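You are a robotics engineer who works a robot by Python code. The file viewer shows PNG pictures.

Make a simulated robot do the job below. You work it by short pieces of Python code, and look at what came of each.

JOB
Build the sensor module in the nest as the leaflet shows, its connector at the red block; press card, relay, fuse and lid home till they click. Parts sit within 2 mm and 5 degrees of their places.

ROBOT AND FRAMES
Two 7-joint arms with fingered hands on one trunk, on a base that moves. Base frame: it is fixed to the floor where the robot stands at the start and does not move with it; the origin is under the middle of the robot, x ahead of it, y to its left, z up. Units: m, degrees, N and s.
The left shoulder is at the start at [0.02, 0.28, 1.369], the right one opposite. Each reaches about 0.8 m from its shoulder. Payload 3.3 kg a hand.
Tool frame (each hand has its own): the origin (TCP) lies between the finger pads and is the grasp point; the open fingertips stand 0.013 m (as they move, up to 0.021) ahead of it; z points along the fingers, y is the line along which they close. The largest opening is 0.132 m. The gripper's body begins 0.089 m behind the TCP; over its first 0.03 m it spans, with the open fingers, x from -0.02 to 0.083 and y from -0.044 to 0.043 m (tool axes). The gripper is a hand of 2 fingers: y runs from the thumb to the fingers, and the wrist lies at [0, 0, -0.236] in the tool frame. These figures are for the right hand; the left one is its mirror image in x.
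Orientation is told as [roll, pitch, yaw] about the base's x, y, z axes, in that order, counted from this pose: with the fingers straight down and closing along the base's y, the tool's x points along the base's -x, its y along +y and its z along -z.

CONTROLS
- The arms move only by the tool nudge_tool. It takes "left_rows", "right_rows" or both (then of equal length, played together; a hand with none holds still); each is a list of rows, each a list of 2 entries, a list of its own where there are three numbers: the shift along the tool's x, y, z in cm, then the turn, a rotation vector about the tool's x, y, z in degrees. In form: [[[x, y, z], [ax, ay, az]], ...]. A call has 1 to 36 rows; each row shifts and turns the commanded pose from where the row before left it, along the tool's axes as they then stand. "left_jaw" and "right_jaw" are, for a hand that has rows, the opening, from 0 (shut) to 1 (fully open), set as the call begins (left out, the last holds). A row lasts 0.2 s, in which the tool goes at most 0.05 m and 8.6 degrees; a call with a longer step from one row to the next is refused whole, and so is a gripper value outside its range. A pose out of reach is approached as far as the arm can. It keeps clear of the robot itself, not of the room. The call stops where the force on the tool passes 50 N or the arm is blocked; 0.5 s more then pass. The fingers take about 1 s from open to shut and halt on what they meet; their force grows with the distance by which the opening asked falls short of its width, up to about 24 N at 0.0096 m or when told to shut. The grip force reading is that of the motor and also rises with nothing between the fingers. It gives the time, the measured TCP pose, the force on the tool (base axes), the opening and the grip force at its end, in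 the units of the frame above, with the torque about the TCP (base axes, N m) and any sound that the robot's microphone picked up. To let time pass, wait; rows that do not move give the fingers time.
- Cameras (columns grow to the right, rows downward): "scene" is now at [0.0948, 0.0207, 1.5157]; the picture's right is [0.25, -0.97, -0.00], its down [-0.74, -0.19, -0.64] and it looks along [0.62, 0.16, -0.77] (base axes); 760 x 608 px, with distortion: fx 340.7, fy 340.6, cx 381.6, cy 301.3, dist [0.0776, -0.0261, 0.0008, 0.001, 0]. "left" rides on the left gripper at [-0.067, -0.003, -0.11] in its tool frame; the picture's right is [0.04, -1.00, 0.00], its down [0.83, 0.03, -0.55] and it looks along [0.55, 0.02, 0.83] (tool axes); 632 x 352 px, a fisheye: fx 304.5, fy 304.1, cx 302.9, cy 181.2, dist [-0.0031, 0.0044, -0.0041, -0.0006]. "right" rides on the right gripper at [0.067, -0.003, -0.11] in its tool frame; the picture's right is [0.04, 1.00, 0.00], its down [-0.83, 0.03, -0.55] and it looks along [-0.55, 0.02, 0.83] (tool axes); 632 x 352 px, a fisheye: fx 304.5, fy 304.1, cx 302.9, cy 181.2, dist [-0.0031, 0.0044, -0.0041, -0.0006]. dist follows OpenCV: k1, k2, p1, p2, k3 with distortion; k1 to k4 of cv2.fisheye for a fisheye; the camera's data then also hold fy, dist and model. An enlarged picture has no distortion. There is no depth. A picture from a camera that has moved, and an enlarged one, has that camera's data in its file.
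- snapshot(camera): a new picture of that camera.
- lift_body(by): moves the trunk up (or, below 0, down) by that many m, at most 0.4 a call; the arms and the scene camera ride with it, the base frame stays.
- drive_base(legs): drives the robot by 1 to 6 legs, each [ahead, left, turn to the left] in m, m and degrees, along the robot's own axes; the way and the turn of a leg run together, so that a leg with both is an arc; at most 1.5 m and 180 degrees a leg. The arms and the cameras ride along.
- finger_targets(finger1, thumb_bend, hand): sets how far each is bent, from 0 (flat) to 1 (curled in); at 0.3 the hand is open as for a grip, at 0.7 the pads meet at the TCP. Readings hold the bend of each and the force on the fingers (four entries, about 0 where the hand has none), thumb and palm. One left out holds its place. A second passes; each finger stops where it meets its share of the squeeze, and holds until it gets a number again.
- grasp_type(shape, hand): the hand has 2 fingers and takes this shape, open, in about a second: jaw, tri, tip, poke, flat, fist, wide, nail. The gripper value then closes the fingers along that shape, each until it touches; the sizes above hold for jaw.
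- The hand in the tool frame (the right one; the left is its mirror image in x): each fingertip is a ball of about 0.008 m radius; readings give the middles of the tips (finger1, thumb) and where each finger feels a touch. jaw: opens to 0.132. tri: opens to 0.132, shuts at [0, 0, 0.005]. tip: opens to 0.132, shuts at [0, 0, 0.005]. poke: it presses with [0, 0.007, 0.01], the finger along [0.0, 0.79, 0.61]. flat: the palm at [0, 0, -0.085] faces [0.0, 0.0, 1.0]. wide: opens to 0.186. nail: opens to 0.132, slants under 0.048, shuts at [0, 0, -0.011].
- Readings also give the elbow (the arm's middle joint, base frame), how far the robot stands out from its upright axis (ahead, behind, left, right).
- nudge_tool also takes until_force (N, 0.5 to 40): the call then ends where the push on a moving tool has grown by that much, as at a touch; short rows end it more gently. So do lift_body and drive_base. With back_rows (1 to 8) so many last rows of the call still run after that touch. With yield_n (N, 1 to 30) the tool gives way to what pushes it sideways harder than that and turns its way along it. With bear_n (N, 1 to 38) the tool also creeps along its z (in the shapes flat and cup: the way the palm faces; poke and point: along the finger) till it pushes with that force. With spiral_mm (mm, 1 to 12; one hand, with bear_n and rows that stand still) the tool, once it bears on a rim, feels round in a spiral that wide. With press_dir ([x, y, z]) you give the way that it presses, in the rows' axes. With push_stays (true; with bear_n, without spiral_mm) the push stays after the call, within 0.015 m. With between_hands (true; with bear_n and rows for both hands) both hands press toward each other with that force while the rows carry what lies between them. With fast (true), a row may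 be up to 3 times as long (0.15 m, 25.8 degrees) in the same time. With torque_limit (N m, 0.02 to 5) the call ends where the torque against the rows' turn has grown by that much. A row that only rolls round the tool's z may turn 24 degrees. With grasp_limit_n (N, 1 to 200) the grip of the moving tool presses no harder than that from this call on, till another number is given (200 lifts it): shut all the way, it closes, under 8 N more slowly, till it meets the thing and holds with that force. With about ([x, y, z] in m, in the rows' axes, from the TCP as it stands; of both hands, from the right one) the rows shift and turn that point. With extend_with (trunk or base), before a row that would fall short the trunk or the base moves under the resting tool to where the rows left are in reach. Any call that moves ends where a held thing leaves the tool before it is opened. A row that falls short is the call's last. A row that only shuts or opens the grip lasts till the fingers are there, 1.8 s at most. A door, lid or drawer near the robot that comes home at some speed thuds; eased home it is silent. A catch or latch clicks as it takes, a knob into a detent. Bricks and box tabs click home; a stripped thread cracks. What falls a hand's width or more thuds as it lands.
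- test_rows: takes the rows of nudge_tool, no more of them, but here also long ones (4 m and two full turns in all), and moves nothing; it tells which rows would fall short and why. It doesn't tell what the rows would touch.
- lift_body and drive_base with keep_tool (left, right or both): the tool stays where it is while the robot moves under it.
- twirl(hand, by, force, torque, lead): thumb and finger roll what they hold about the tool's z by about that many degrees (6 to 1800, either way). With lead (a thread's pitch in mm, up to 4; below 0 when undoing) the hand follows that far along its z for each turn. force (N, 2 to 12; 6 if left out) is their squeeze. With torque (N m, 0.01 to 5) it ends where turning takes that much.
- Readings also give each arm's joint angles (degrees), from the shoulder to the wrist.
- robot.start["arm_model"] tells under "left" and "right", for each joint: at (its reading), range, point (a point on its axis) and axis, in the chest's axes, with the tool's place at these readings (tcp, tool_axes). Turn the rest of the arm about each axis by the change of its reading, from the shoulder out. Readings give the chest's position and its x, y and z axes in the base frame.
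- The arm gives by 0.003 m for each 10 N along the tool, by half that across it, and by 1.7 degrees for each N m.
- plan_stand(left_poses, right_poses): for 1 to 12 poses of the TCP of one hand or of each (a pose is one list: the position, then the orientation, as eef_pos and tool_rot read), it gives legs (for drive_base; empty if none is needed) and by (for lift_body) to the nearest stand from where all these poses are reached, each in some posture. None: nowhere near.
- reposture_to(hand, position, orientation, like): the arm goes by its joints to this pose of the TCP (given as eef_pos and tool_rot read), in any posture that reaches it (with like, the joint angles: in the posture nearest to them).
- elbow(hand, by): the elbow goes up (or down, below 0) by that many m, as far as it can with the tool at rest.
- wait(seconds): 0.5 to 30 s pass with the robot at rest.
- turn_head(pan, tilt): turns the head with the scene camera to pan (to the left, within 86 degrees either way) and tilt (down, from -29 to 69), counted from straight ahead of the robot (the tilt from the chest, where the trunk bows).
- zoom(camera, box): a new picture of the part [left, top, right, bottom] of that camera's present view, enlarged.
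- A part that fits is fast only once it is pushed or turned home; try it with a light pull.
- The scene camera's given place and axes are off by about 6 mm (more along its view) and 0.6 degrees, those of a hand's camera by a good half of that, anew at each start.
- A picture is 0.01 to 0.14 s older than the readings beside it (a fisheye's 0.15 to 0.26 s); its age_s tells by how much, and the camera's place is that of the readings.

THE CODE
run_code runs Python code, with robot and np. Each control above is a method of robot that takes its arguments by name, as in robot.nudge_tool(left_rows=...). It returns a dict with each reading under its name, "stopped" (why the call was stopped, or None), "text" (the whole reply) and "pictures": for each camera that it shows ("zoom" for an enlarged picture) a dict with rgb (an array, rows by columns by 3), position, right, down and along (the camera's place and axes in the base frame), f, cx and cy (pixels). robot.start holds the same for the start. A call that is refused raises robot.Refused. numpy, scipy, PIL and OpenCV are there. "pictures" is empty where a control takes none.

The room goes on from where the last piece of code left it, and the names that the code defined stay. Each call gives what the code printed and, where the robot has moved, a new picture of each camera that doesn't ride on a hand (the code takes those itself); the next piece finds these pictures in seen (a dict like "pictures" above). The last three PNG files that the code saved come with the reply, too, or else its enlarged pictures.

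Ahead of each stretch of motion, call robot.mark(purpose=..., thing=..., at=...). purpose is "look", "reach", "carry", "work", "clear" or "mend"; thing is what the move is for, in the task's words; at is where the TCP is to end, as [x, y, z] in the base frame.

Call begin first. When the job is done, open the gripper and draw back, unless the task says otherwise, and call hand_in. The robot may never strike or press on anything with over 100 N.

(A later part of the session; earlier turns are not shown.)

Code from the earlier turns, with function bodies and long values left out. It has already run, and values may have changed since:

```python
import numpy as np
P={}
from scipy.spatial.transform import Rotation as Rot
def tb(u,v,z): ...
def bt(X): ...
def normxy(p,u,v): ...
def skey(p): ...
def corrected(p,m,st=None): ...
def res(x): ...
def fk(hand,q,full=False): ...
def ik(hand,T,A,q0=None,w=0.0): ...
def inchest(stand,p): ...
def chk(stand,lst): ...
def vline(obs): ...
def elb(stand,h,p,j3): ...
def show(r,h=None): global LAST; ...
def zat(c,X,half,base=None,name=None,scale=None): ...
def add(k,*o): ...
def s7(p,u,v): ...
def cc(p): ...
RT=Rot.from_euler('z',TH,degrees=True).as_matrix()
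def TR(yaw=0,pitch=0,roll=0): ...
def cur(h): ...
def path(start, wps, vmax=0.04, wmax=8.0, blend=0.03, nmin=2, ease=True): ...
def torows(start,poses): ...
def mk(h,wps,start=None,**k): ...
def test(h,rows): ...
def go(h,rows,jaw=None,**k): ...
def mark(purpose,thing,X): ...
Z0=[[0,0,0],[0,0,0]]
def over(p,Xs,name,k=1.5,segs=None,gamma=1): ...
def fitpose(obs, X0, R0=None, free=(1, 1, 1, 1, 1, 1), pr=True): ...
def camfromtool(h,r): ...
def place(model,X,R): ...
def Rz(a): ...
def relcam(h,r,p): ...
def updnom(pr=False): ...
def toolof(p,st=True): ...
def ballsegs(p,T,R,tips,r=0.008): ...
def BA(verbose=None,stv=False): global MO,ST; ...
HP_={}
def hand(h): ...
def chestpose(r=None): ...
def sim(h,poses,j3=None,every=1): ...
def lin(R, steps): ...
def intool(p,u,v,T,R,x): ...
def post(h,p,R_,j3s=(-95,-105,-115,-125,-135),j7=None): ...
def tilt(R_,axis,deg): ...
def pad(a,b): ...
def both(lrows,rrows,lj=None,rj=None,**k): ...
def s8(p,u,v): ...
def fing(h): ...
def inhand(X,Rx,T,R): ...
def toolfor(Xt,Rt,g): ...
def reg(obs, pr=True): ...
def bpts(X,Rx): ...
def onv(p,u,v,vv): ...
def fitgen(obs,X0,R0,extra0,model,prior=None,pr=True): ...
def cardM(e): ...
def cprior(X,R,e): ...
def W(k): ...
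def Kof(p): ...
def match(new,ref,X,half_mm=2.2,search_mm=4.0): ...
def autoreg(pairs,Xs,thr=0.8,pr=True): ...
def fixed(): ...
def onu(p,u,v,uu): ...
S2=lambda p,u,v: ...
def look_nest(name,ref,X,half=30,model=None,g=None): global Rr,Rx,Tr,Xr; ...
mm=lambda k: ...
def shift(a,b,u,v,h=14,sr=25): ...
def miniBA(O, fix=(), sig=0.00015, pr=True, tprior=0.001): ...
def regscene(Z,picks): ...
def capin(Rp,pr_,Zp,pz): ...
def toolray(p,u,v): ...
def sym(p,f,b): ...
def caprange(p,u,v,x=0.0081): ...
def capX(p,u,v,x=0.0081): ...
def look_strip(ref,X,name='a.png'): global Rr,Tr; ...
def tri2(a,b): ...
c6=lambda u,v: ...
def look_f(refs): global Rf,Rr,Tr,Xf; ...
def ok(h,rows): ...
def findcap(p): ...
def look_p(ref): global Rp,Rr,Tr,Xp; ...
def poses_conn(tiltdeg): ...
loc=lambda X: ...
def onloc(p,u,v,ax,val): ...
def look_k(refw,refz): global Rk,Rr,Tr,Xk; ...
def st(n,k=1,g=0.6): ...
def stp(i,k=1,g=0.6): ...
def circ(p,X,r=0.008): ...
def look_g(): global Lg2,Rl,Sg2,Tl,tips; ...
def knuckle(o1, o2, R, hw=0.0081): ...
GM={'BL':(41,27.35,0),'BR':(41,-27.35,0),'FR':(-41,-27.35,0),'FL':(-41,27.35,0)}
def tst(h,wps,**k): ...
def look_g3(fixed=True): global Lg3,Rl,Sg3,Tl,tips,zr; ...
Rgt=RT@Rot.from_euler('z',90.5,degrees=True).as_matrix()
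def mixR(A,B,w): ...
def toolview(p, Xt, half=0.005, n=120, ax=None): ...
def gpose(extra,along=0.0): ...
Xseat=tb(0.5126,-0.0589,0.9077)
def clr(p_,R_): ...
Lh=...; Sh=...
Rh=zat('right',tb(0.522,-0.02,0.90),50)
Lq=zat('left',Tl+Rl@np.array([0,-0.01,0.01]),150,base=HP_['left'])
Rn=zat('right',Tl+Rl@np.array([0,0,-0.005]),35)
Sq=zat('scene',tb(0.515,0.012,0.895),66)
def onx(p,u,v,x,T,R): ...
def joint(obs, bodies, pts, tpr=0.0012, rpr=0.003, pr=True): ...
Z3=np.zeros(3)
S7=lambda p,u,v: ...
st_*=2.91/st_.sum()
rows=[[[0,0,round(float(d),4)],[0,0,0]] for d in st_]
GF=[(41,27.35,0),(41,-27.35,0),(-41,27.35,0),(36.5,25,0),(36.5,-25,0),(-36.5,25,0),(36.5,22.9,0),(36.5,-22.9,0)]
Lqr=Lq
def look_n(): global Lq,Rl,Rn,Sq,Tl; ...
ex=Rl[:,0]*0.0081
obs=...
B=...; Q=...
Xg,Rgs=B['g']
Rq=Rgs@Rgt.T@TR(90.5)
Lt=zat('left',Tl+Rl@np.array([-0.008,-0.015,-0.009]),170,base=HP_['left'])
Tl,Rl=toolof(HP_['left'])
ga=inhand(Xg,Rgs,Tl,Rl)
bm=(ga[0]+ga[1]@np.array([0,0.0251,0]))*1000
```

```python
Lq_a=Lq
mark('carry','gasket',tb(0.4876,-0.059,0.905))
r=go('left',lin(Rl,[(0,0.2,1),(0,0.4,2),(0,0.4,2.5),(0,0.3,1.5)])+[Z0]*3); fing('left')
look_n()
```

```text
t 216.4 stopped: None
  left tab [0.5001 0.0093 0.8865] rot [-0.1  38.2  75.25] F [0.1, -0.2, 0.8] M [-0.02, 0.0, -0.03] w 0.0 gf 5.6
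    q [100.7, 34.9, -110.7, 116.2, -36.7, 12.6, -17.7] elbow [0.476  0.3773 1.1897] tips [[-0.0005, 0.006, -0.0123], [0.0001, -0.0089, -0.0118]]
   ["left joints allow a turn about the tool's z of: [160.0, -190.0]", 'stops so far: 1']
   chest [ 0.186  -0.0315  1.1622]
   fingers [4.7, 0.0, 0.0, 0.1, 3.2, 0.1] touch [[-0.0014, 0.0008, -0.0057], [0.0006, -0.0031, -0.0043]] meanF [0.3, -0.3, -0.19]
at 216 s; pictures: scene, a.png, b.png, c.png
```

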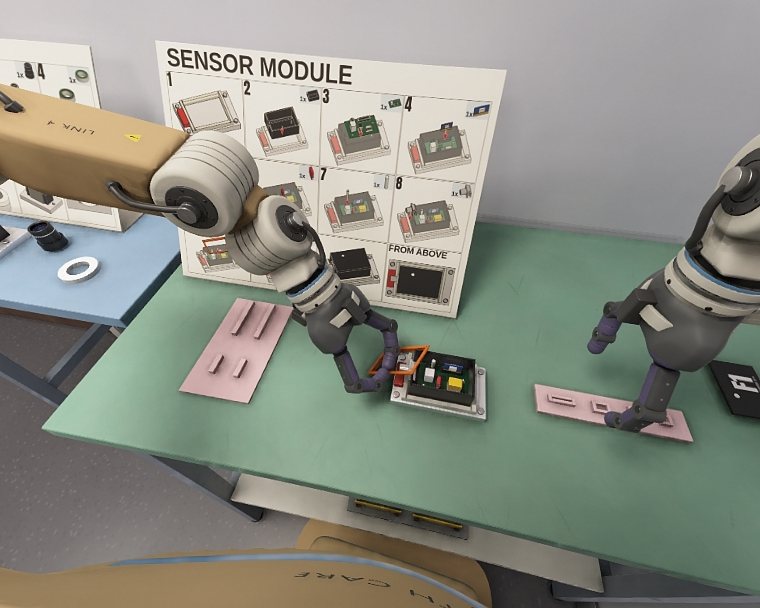

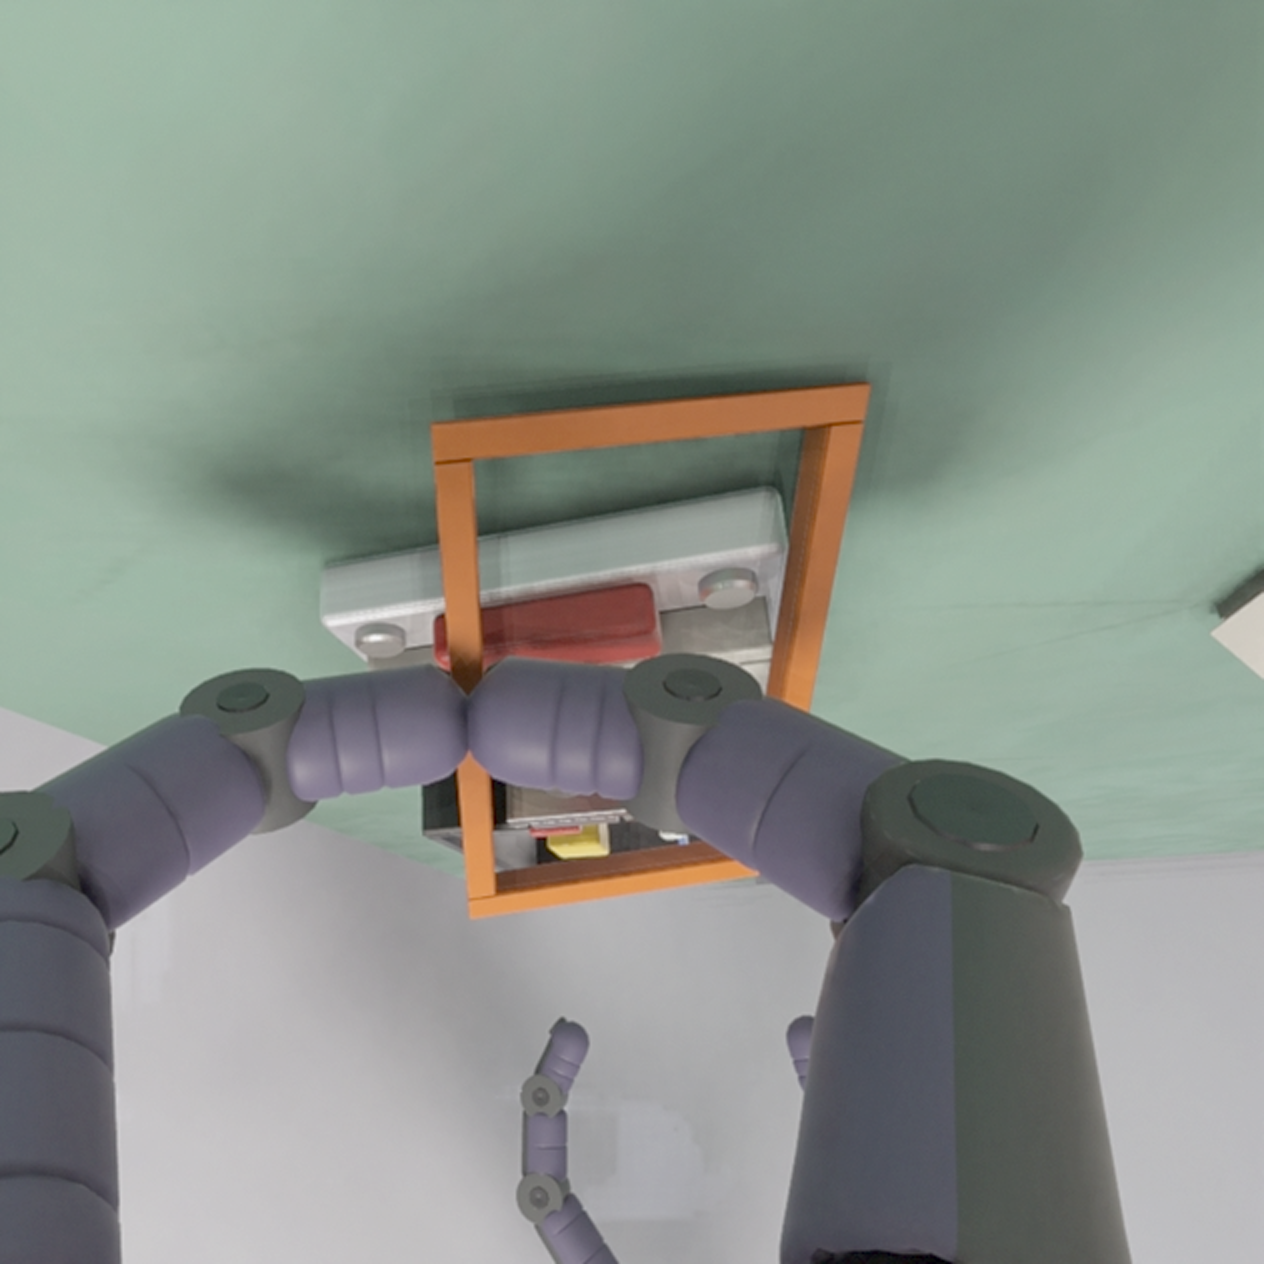

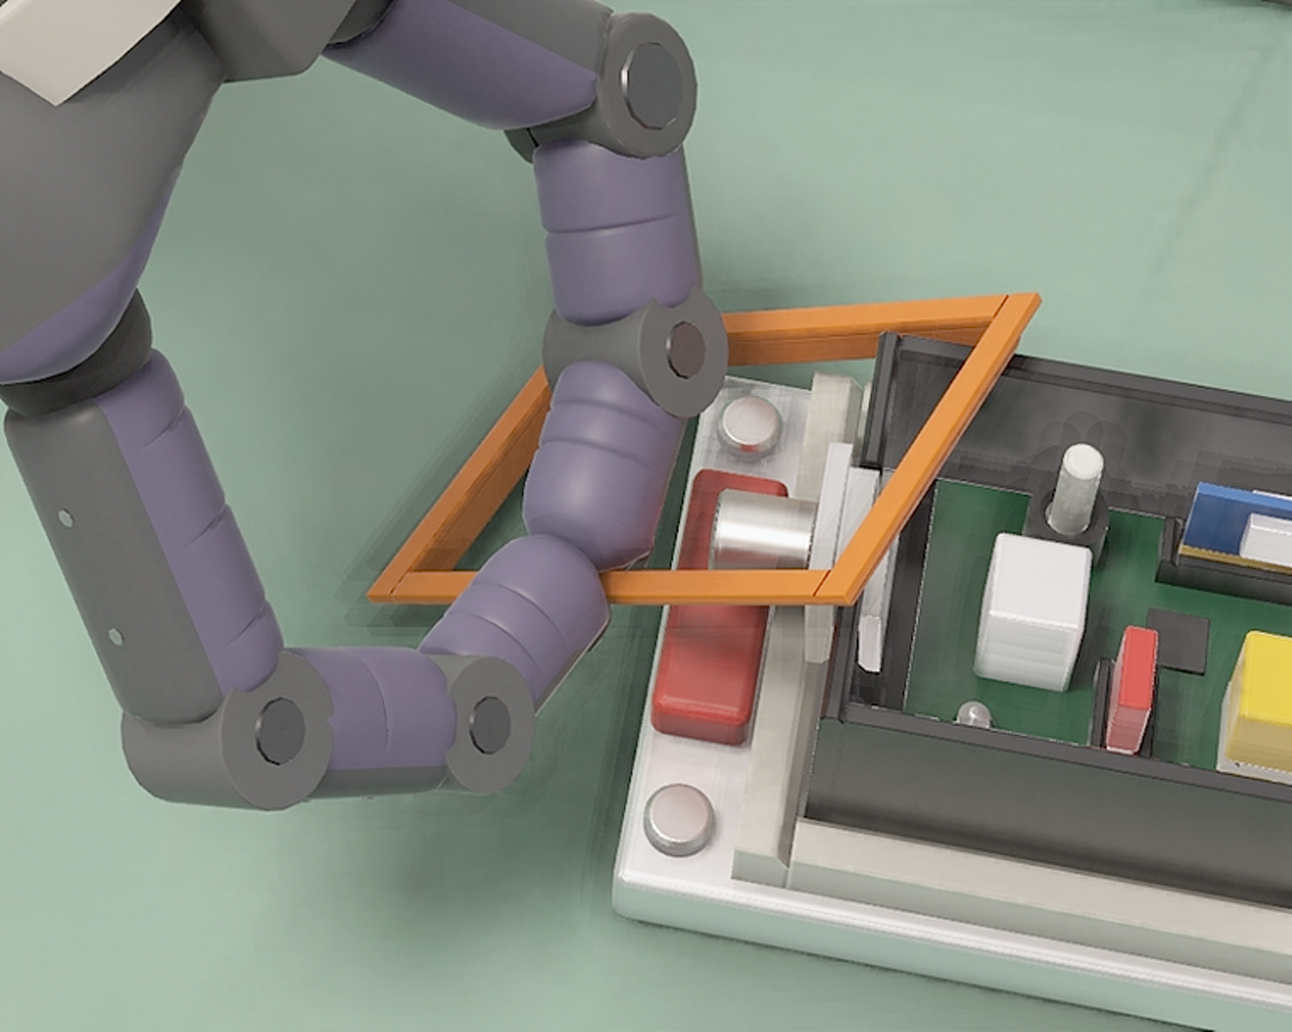

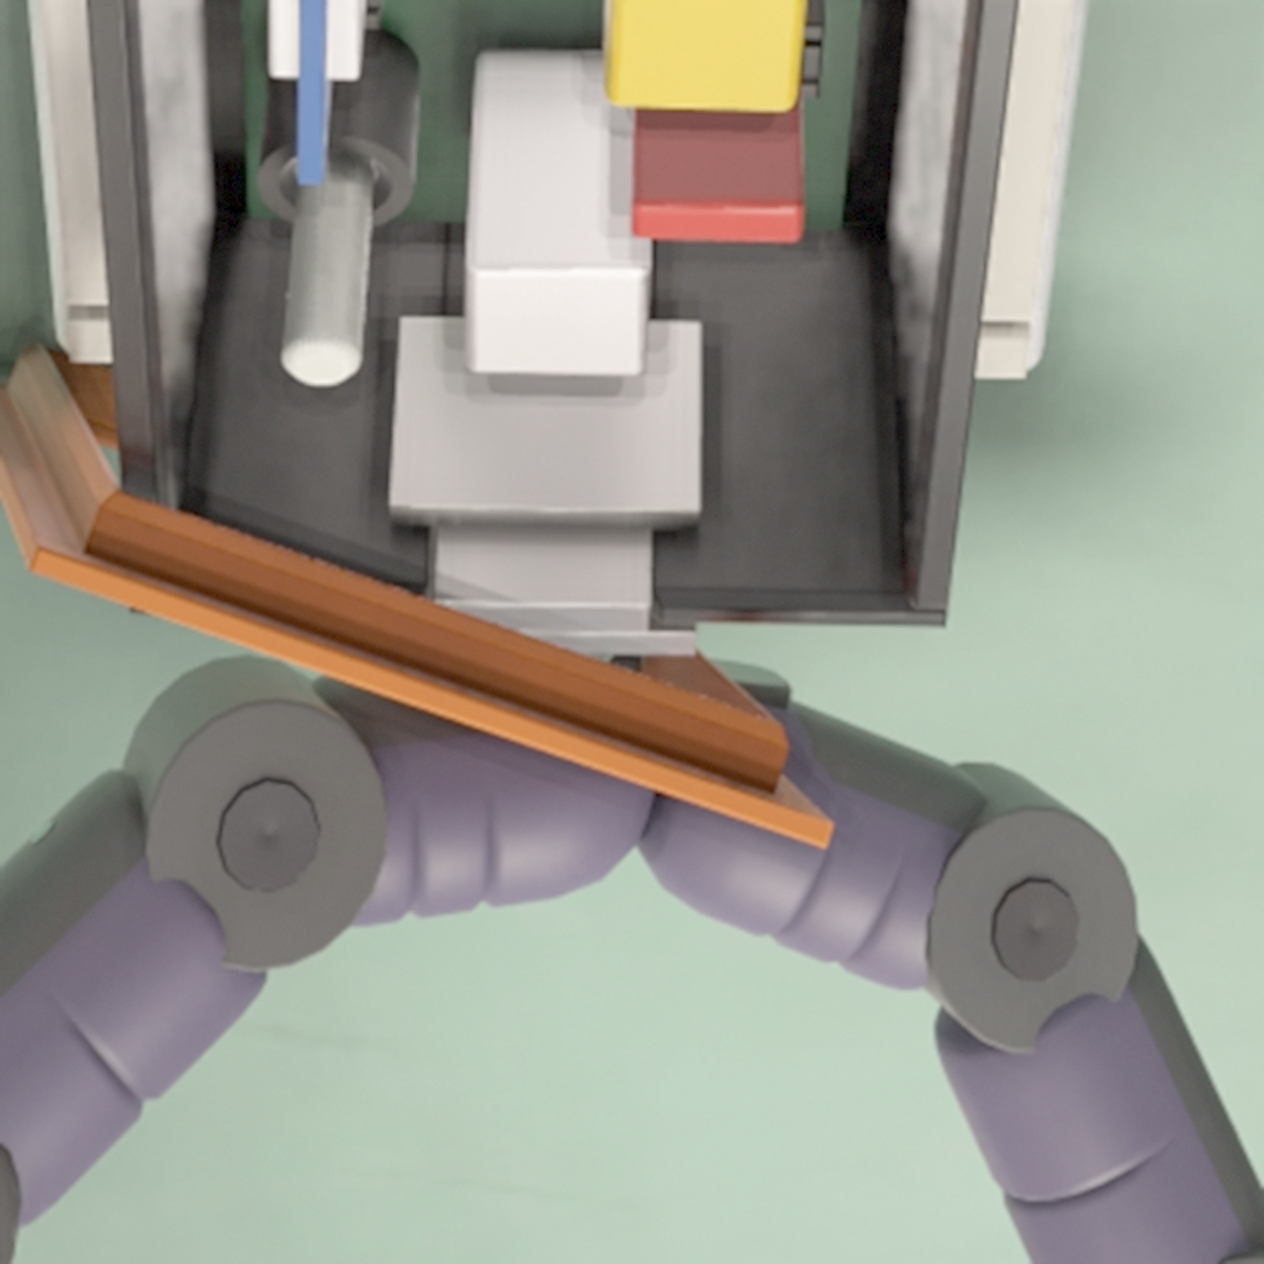

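```python
obsL=[(GM['BL'],)+S2(Lq,431,425),(GM['BR'],)+S2(Lq,869,383),(GM['FL'],)+S2(Lq,471,919),((-36.5,22.85,0),)+S2(Lq,495,895),((36.5,22.85,0),)+S2(Lq,473,459),((36.5,-22.85,0),)+S2(Lq,824,425)]
Xa,Ra=fitpose(obsL,Xg,Rgs); ga=inhand(Xa,Ra,Tl,Rl); print('bar mid',(ga[0]+ga[1]@np.array([0,0.0251,0]))*1000,Rot.from_matrix(ga[1]).as_euler('xyz',degrees=True))
r=go('left',lin(Rl,[(0,0,1.5),(0,0,3),(0,0,3.5),(0,0,2.5),(0,0,1)])+[Z0]*3); fing('left')
look_n()
```

```text
pose tab [525.3   4.4 891.8] rpy [ 9.5  39.36 76.38] res [0.15 0.27 0.1  0.09 0.19 0.33]
bar mid [ 1.818  -1.4399 -8.3241] [-171.1168   -1.0843  179.1672]
t 218.1 stopped: None
  left tab [0.5006 0.0096 0.8992] rot [-0.1  38.2  75.25] F [0.6, 0.8, 0.4] M [0.02, 0.01, 0.01] w 0.0 gf 5.0
    q [102.1, 35.2, -109.7, 117.0, -37.5, 13.5, -16.3] elbow [0.4764 0.3789 1.1955] tips [[0.0, 0.005, -0.0117], [0.0002, -0.0074, -0.0122]]
   ["left joints allow a turn about the tool's z of: [160.0, -190.0]", 'stops so far: 1']
   chest [ 0.186  -0.0315  1.1622]
   fingers [4.1, 0.0, 0.0, 0.1, 3.3, 0.0] touch [[-0.0015, 0.0, -0.0053], [0.0023, -0.0027, -0.0056]] meanF [0.26, -0.26, -0.01]
at 218 s; pictures: scene, a.png, b.png, c.png
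```

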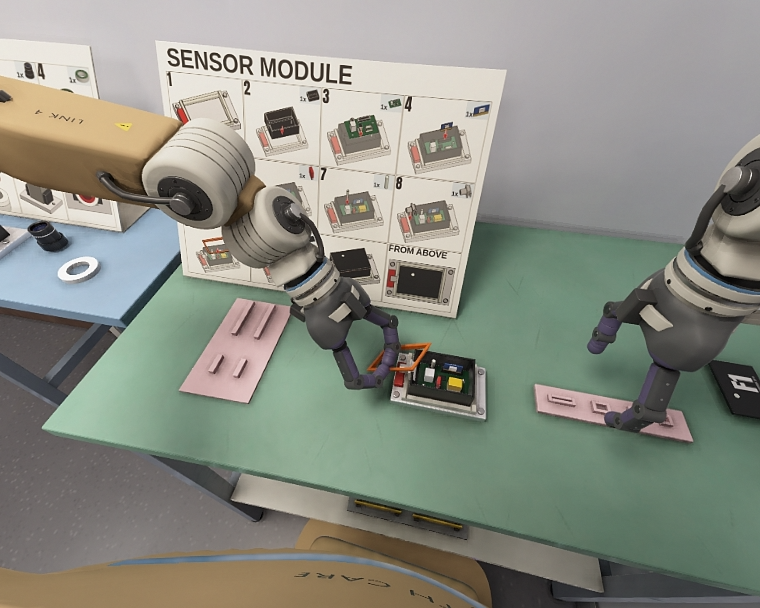

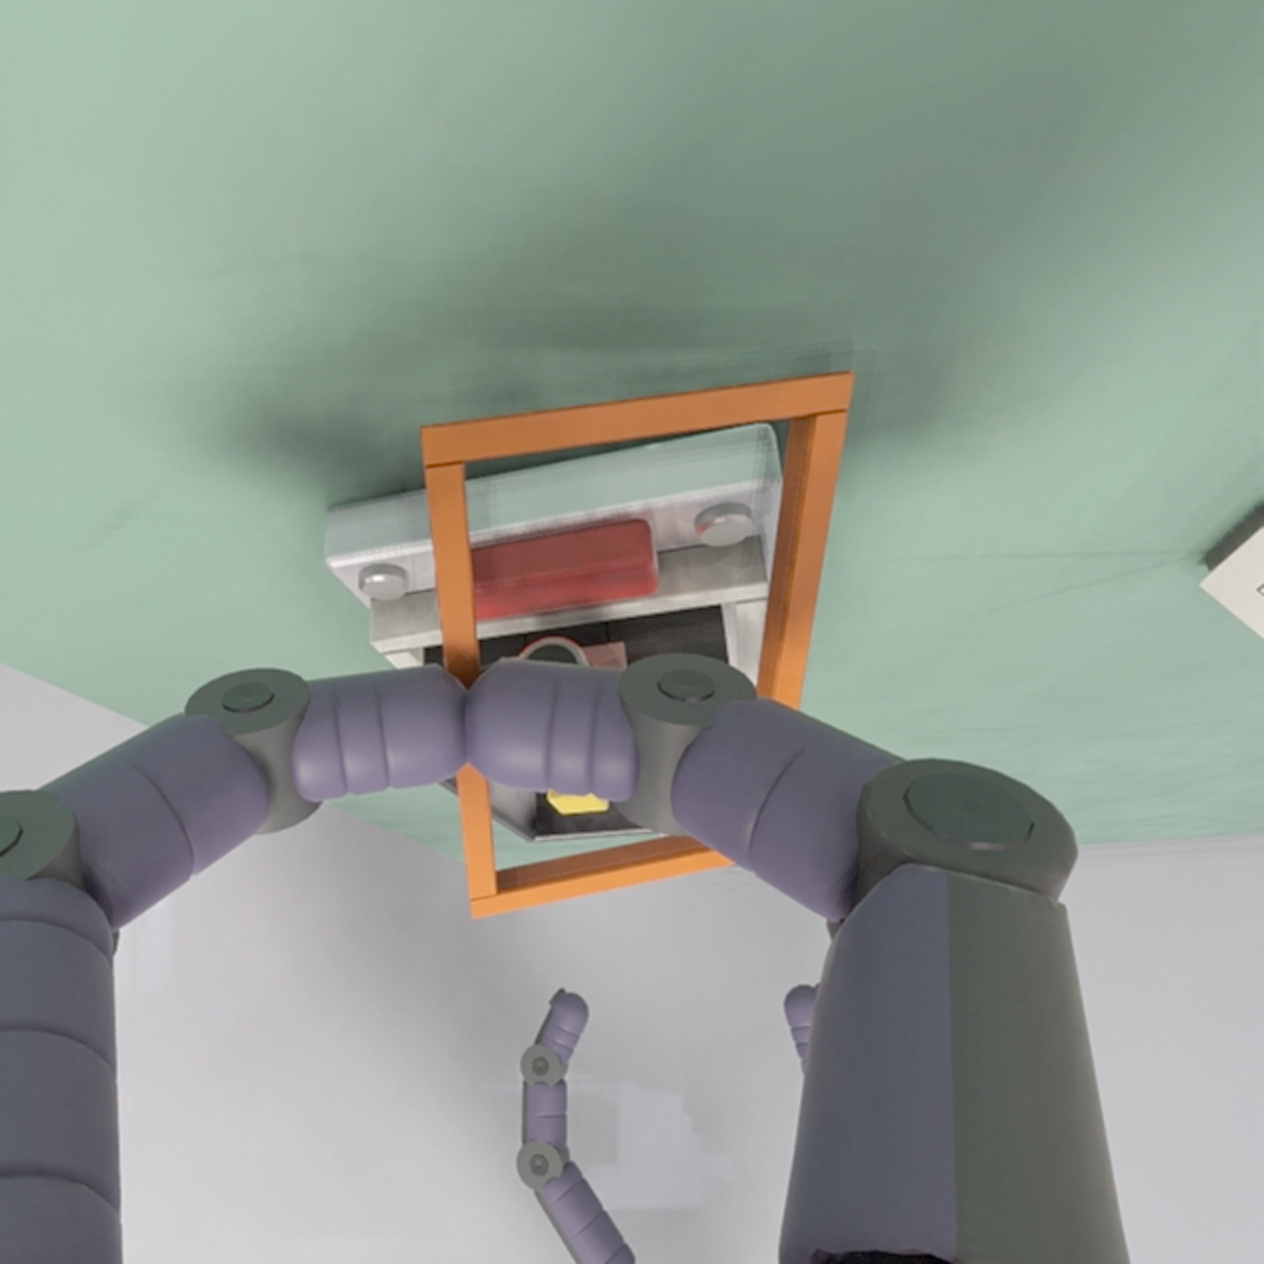

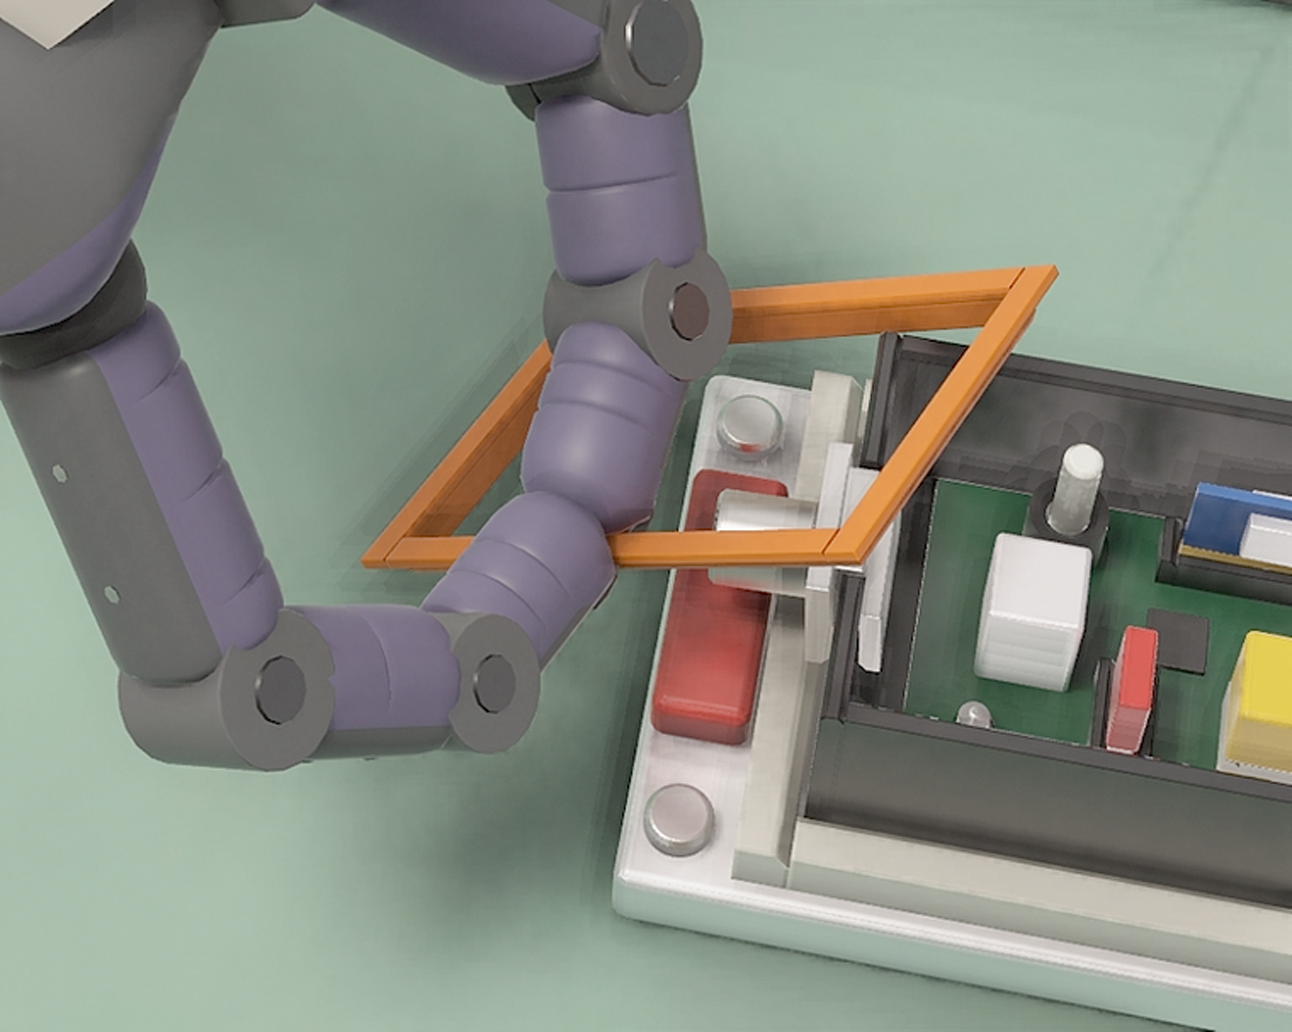

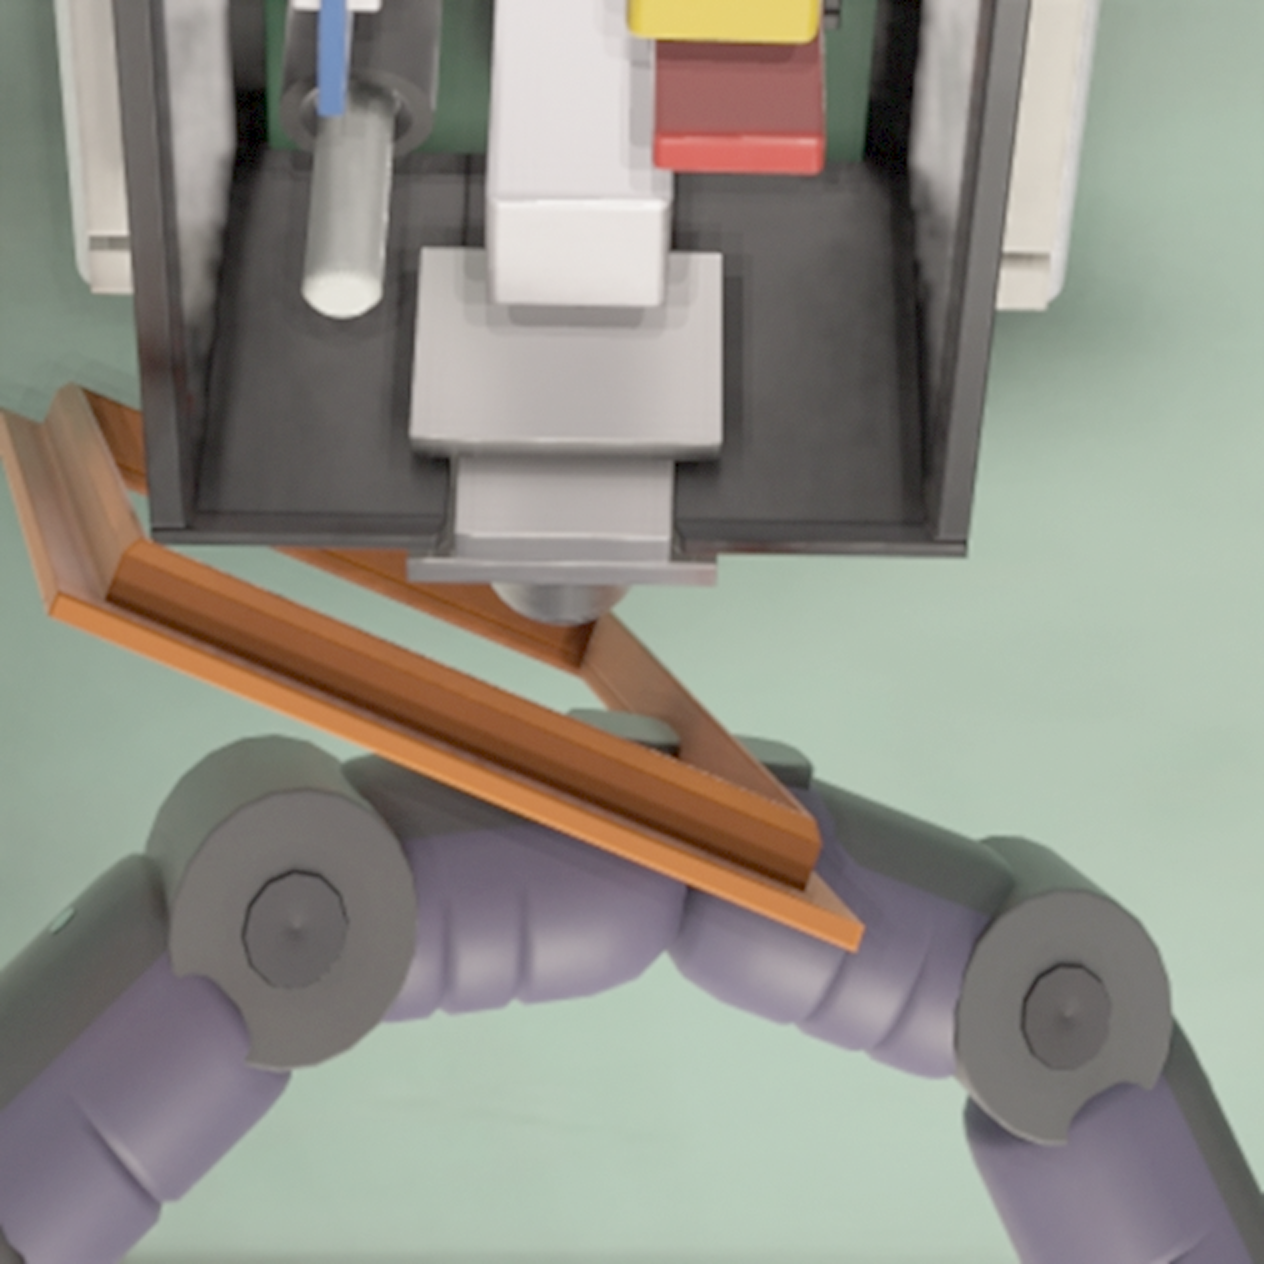

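```python
obs=[('b','g',GM['BL'])+S2(Lq,421,428),('b','g',GM['BR'])+S2(Lq,853,371),('b','g',GM['FL'])+S2(Lq,473,919),('b','g',(36.5,22.85,0))+S2(Lq,466,462),('b','g',(36.5,-22.85,0))+S2(Lq,816,416),
 ('b','g',GM['BL'])+S7(Sq,362,563),('b','g',GM['FR'])+S7(Sq,1057,266),('b','g',GM['FL'])+S7(Sq,860,562),
 ('b','g',GM['FR'])+S2(Rn,48,613),('b','g',GM['FL'])+S2(Rn,856,952),
 ('p','sFL',Z3)+S7(Sq,679,814),('p','pipe',Z3)+S7(Sq,1083,462),('p','pipe',Z3)+S2(Rn,343,294),('p','sFL',Z3)+S2(Lq,383,587),('p','sBL',Z3)+S2(Lq,725,529),('p','sBL',Z3)+S7(Sq,750,420)]
B,Q=joint(obs,{'g':(Xa,Ra)},{'sFL':(P['screwFL'],0.0003),'sBL':(P['screwBL'],0.0003),'pipe':(Q['pipe'],0.0003)})
Xg,Rgs=B['g']; Tl,Rl=toolof(HP_['left']); gg=inhand(Xg,Rgs,Tl,Rl); print('bar mid',(gg[0]+gg[1]@np.array([0,0.0251,0]))*1000,Rot.from_matrix(gg[1]).as_euler('xyz',degrees=True))
Tp,Rp=toolfor(Xseat,Rgt,gg); print(bt(Tp)*1000,Rot.from_matrix(RT.T@Rp@TR(90).T@RT).as_euler('xyz',degrees=True))
wps=[(Tl+RT@np.array([-0.002,-0.002,0.020]),mixR(Rl,Rp,0.35)),(tb(0.492,-0.012,0.927),mixR(Rl,Rp,0.85)),(Tp+RT@np.array([0,0.003,0.026]),Rp),(Tp+[0,0,0.014],Rp)]
poses=path((Tl,Rl),wps,vmax=0.014,wmax=5.0,blend=[0.012,0.02,0.008])
print([clr(*x) for x in poses])
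rows=torows((Tl,Rl),poses); ok('left',rows)
print(tst('left',[(Tp+[0,0,0.014],Rp),(Tp,Rp)]))
```

```text
res [0.14 0.29 0.25 0.37 0.23 0.04 0.23 0.5  0.14 0.16 0.13 0.05 0.1  0.08 0.18 0.17]
left [-1.14 -1.4  -0.22] [ 1.7 -2.5  0.3]
scene [0.97 0.28 0.48] [-0.7  2.1 -0.9]
right [-0.6   0.51  0.56] [ 1.4 -1.   2.2]
g [525.3    2.93 902.1 ] [12.63 37.94 77.61]
sFL [483.51  -2.33 876.38]
sBL [541.36  -1.83 876.34]
pipe [527.03 -44.95 905.11]
bar mid [ 1.6744 -1.0558 -9.0529] [-168.5962    0.2462  178.1452]
[488.2965 -57.4433 898.6208] [  0.128  -11.4057  -1.3922]
[np.float64(-2.9), np.float64(-0.5), np.float64(3.6), np.float64(8.7), np.float64(13.1), np.float64(15.3), np.float64(17.2), np.float64(18.8), np.float64(20.0), np.float64(21.4), np.float64(21.7), np.float64(21.4), np.float64(21.2), np.float64(16.7), np.float64(11.7), np.float64(9.9)]
16 rows: every row is in reach
every row is in reach
at 218 s; pictures: scene
```

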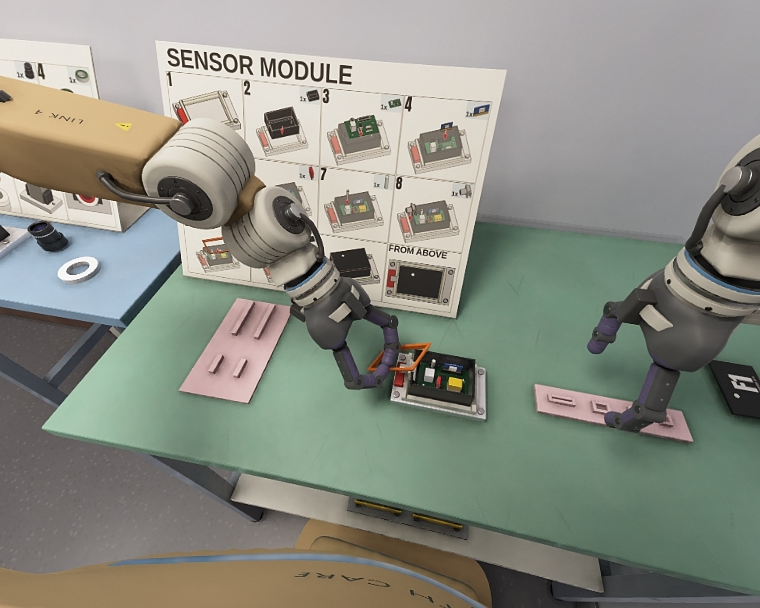

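```python
LIP=np.array([np.array(a)*(1-t)+np.array(b)*t for a,b in (((37.7,24,-5.5),(-37.7,24,-5.5)),((37.7,-24,-5.5),(-37.7,-24,-5.5)),((37.7,24,-5.5),(37.7,-24,-5.5)),((-37.7,24,-5.5),(-37.7,-24,-5.5))) for t in np.linspace(0,1,60)])/1000
def clr(p_,R_):
    Q_=np.array([bt(p_+R_@(gg[0]+gg[1]@m)) for m in LIP])*1000
    d=np.maximum(np.maximum(np.array([485,-100,860])-Q_,Q_-np.array([540.4,-17.8,906.3])),0)
    return float(round(np.linalg.norm(d,axis=1).min(),1))
print(clr(Tl,Rl),[clr(*x) for x in poses])
if min(clr(*x) for x in poses)>2:
    mark('carry','gasket',Tp)
    r=go('left',rows+[Z0]*2); fing('left')
def look_h():
    global Lh,Rh,Sh,Tl,Rl
    hand('left'); hand('right')
    Lh=zat('left',tb(0.510,-0.052,0.910),150,base=HP_['left']); Rh=zat('right',tb(0.511,-0.058,0.910),52,base=HP_['right']); Sh=zat('scene',tb(0.513,-0.058,0.903),60)
    Tl,Rl=toolof(HP_['left'])
    over(Lh,[],'a.png',k=2,gamma=0.55); over(Rh,[],'b.png',k=2,gamma=0.55); over(Sh,[],'c.png',k=1.7,gamma=0.55)
look_h()
```

```text
1.7 [1.9, 2.6, 4.1, 7.9, 11.6, 14.2, 16.3, 18.1, 19.7, 21.2, 21.5, 21.4, 21.2, 16.7, 11.7, 9.9]
at 218 s; pictures: a.png, b.png, c.png
```

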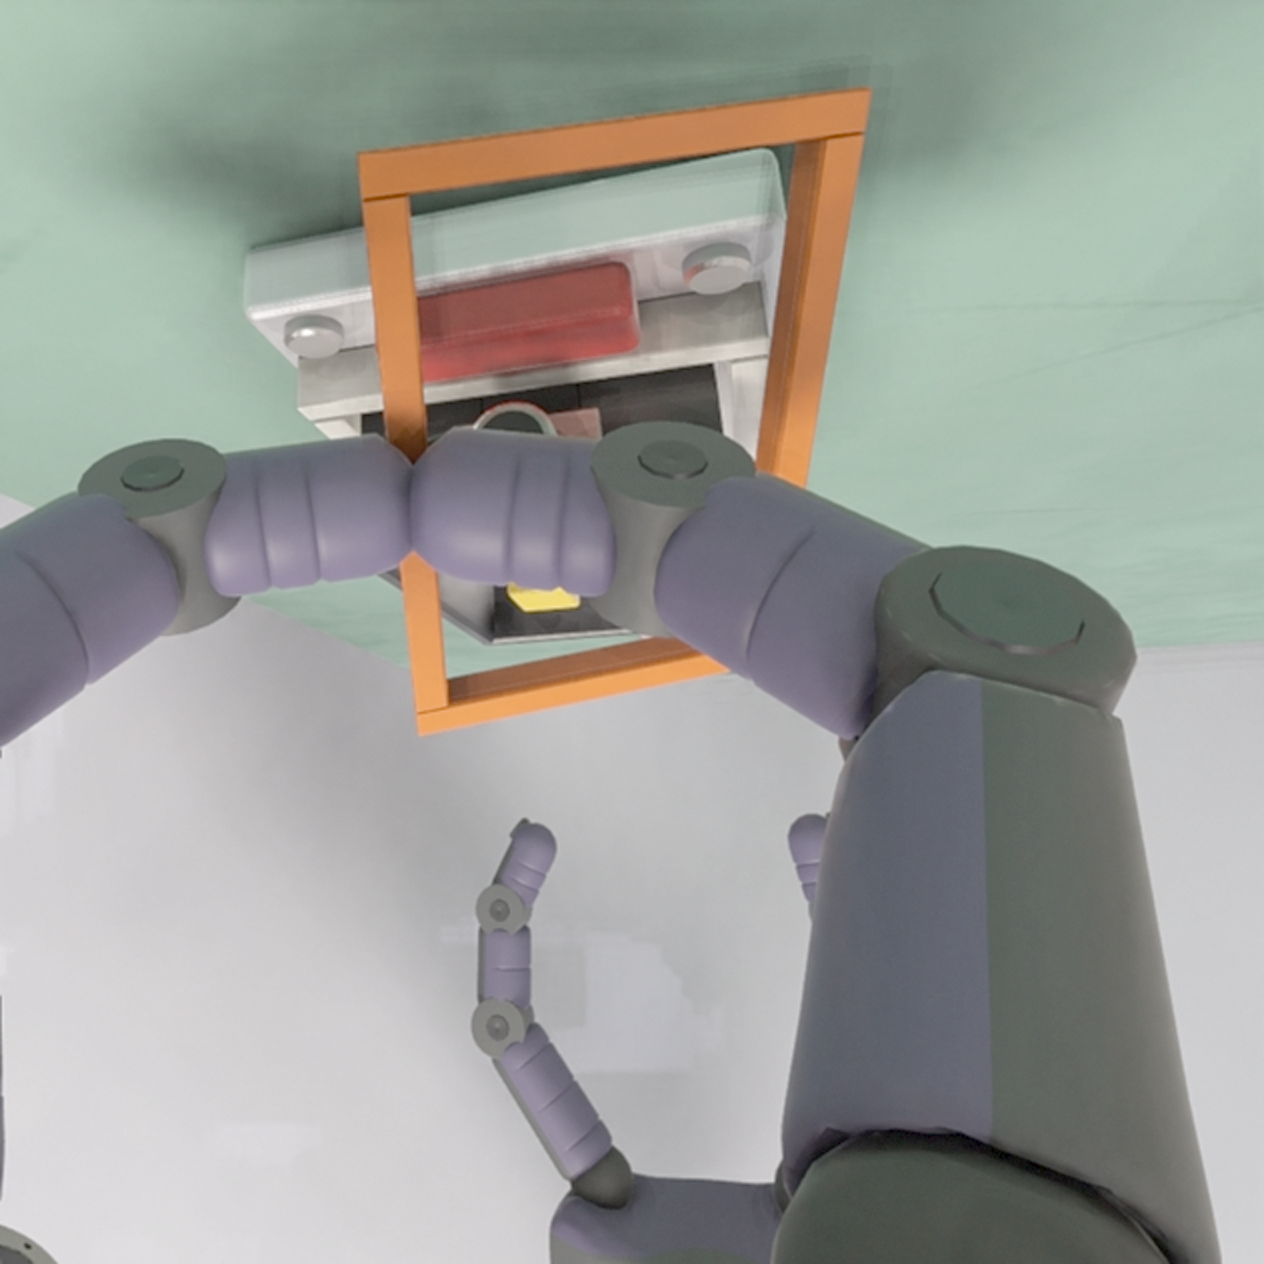

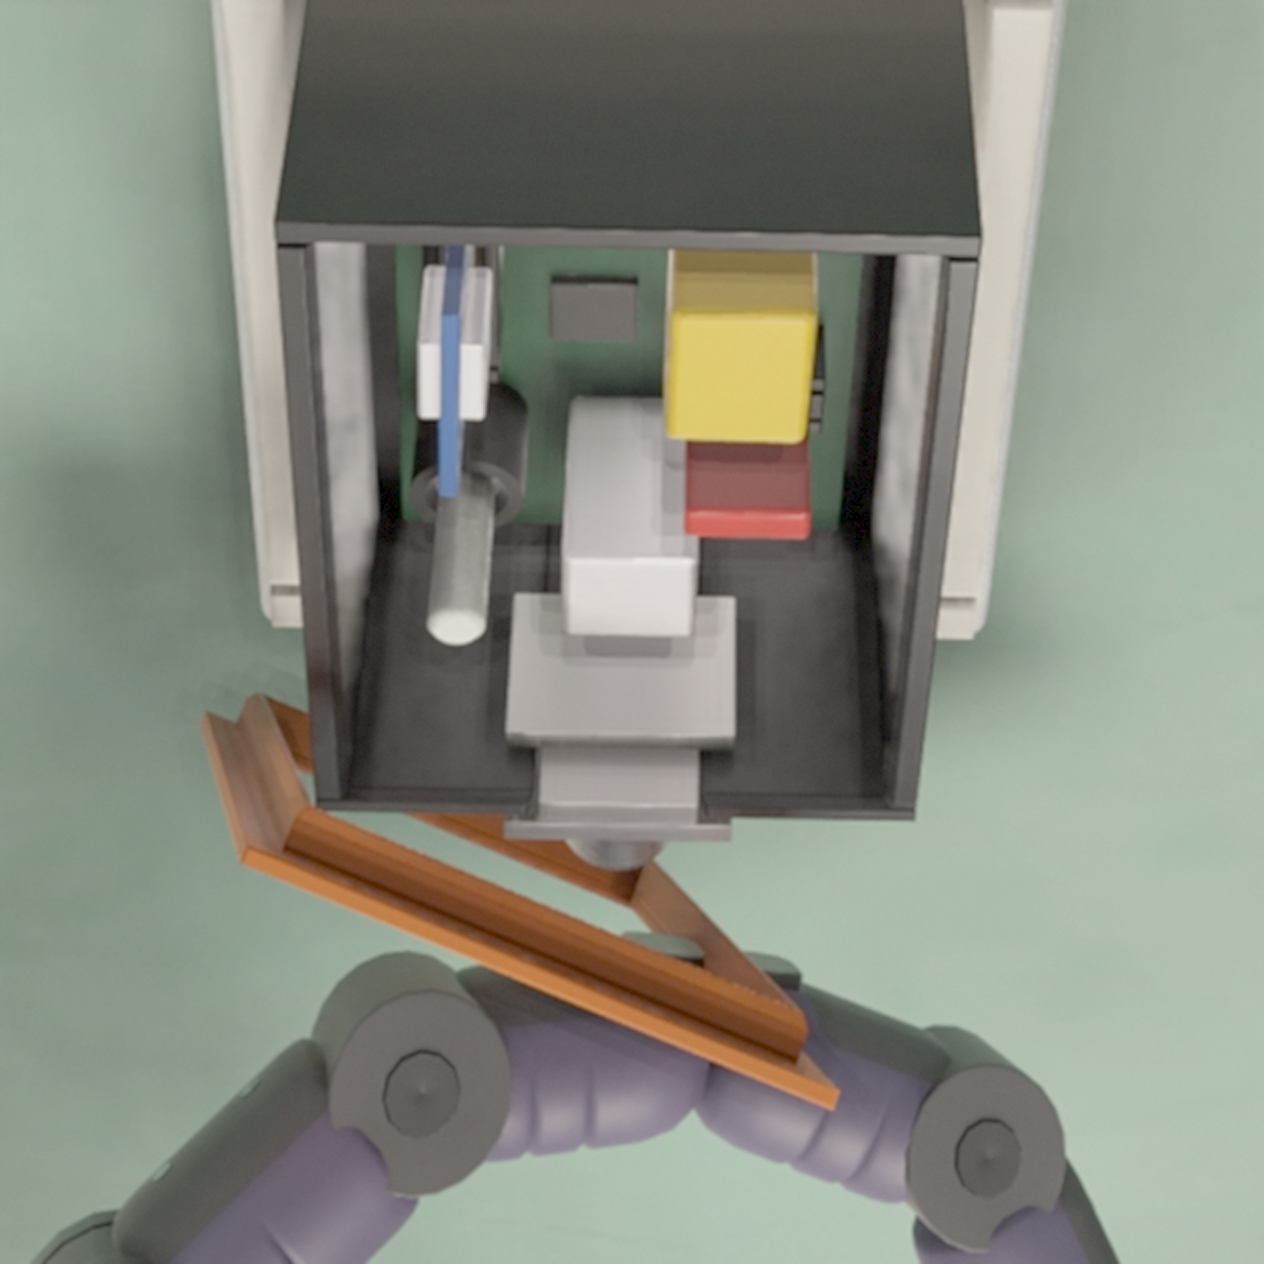

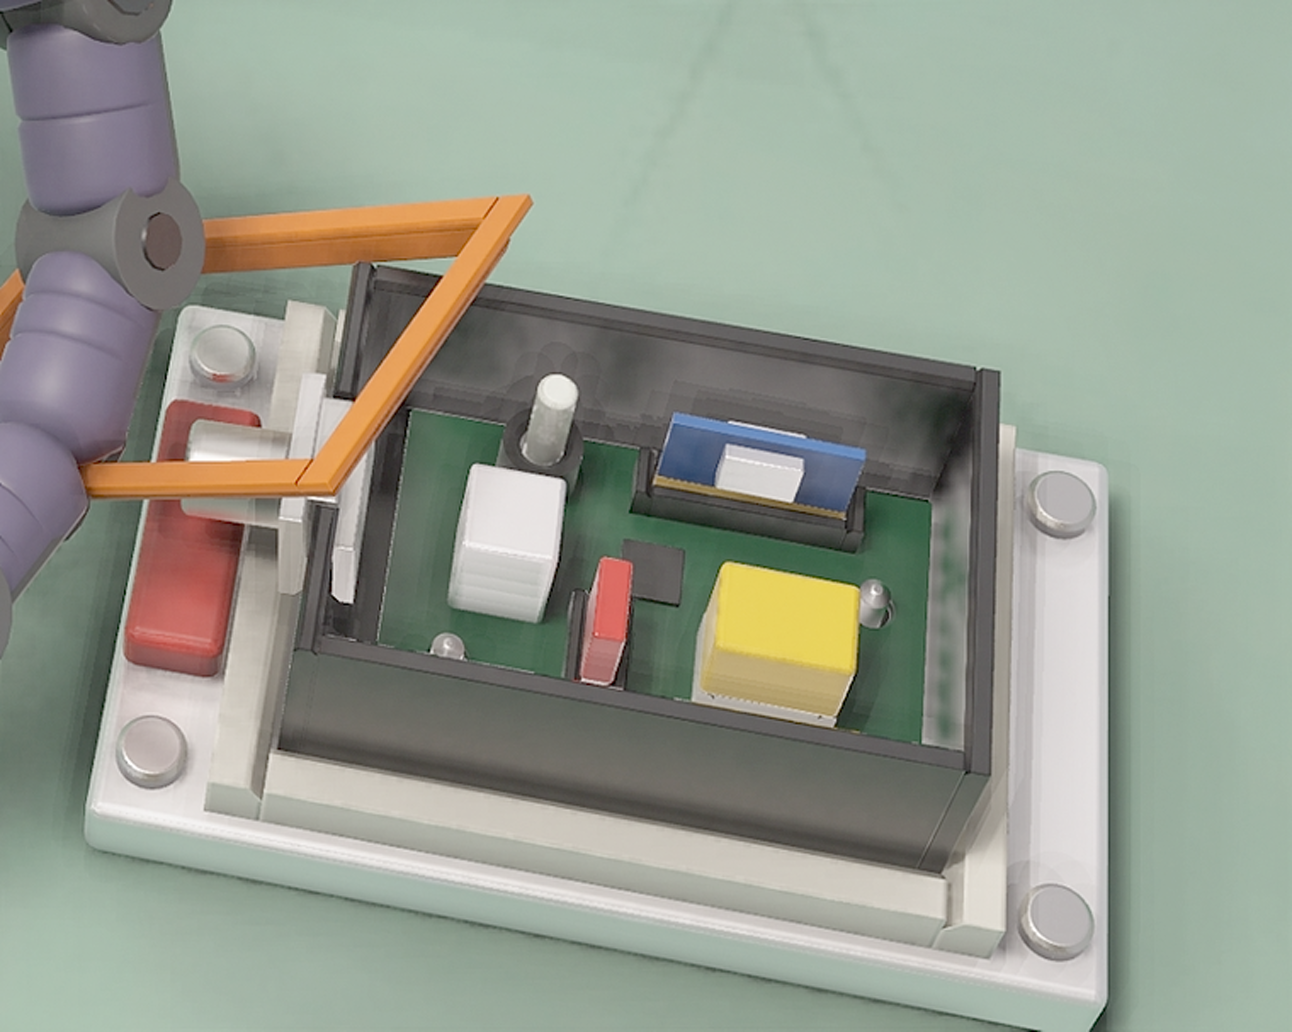

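```python
Sh0,Rh0=Sh,Rh
mark('carry','gasket',Tp)
r=go('left',rows+[Z0]*2); fing('left')
look_h()
```

```text
t 222.8 stopped: None
  left tab [ 0.4871 -0.055   0.9147] rot [-11.5    0.    88.05] F [-0.8, -0.2, -0.4] M [0.02, 0.0, -0.02] w 0.0 gf 4.9
    q [118.6, -14.0, -103.1, 104.0, -70.4, 10.2, 29.3] elbow [0.462  0.1354 1.2813] tips [[0.0, 0.0038, -0.0112], [-0.0004, -0.0052, -0.0123]]
   ["left joints allow a turn about the tool's z of: [20.0, -140.0]", 'stops so far: 1']
   chest [ 0.1871 -0.033   1.1652]
   fingers [0.0, 0.1, 0.0, 0.0, 0.0, 0.0] touch None meanF [-0.19, 0.03, 0.01]
at 223 s; pictures: scene, a.png, b.png, c.png
```

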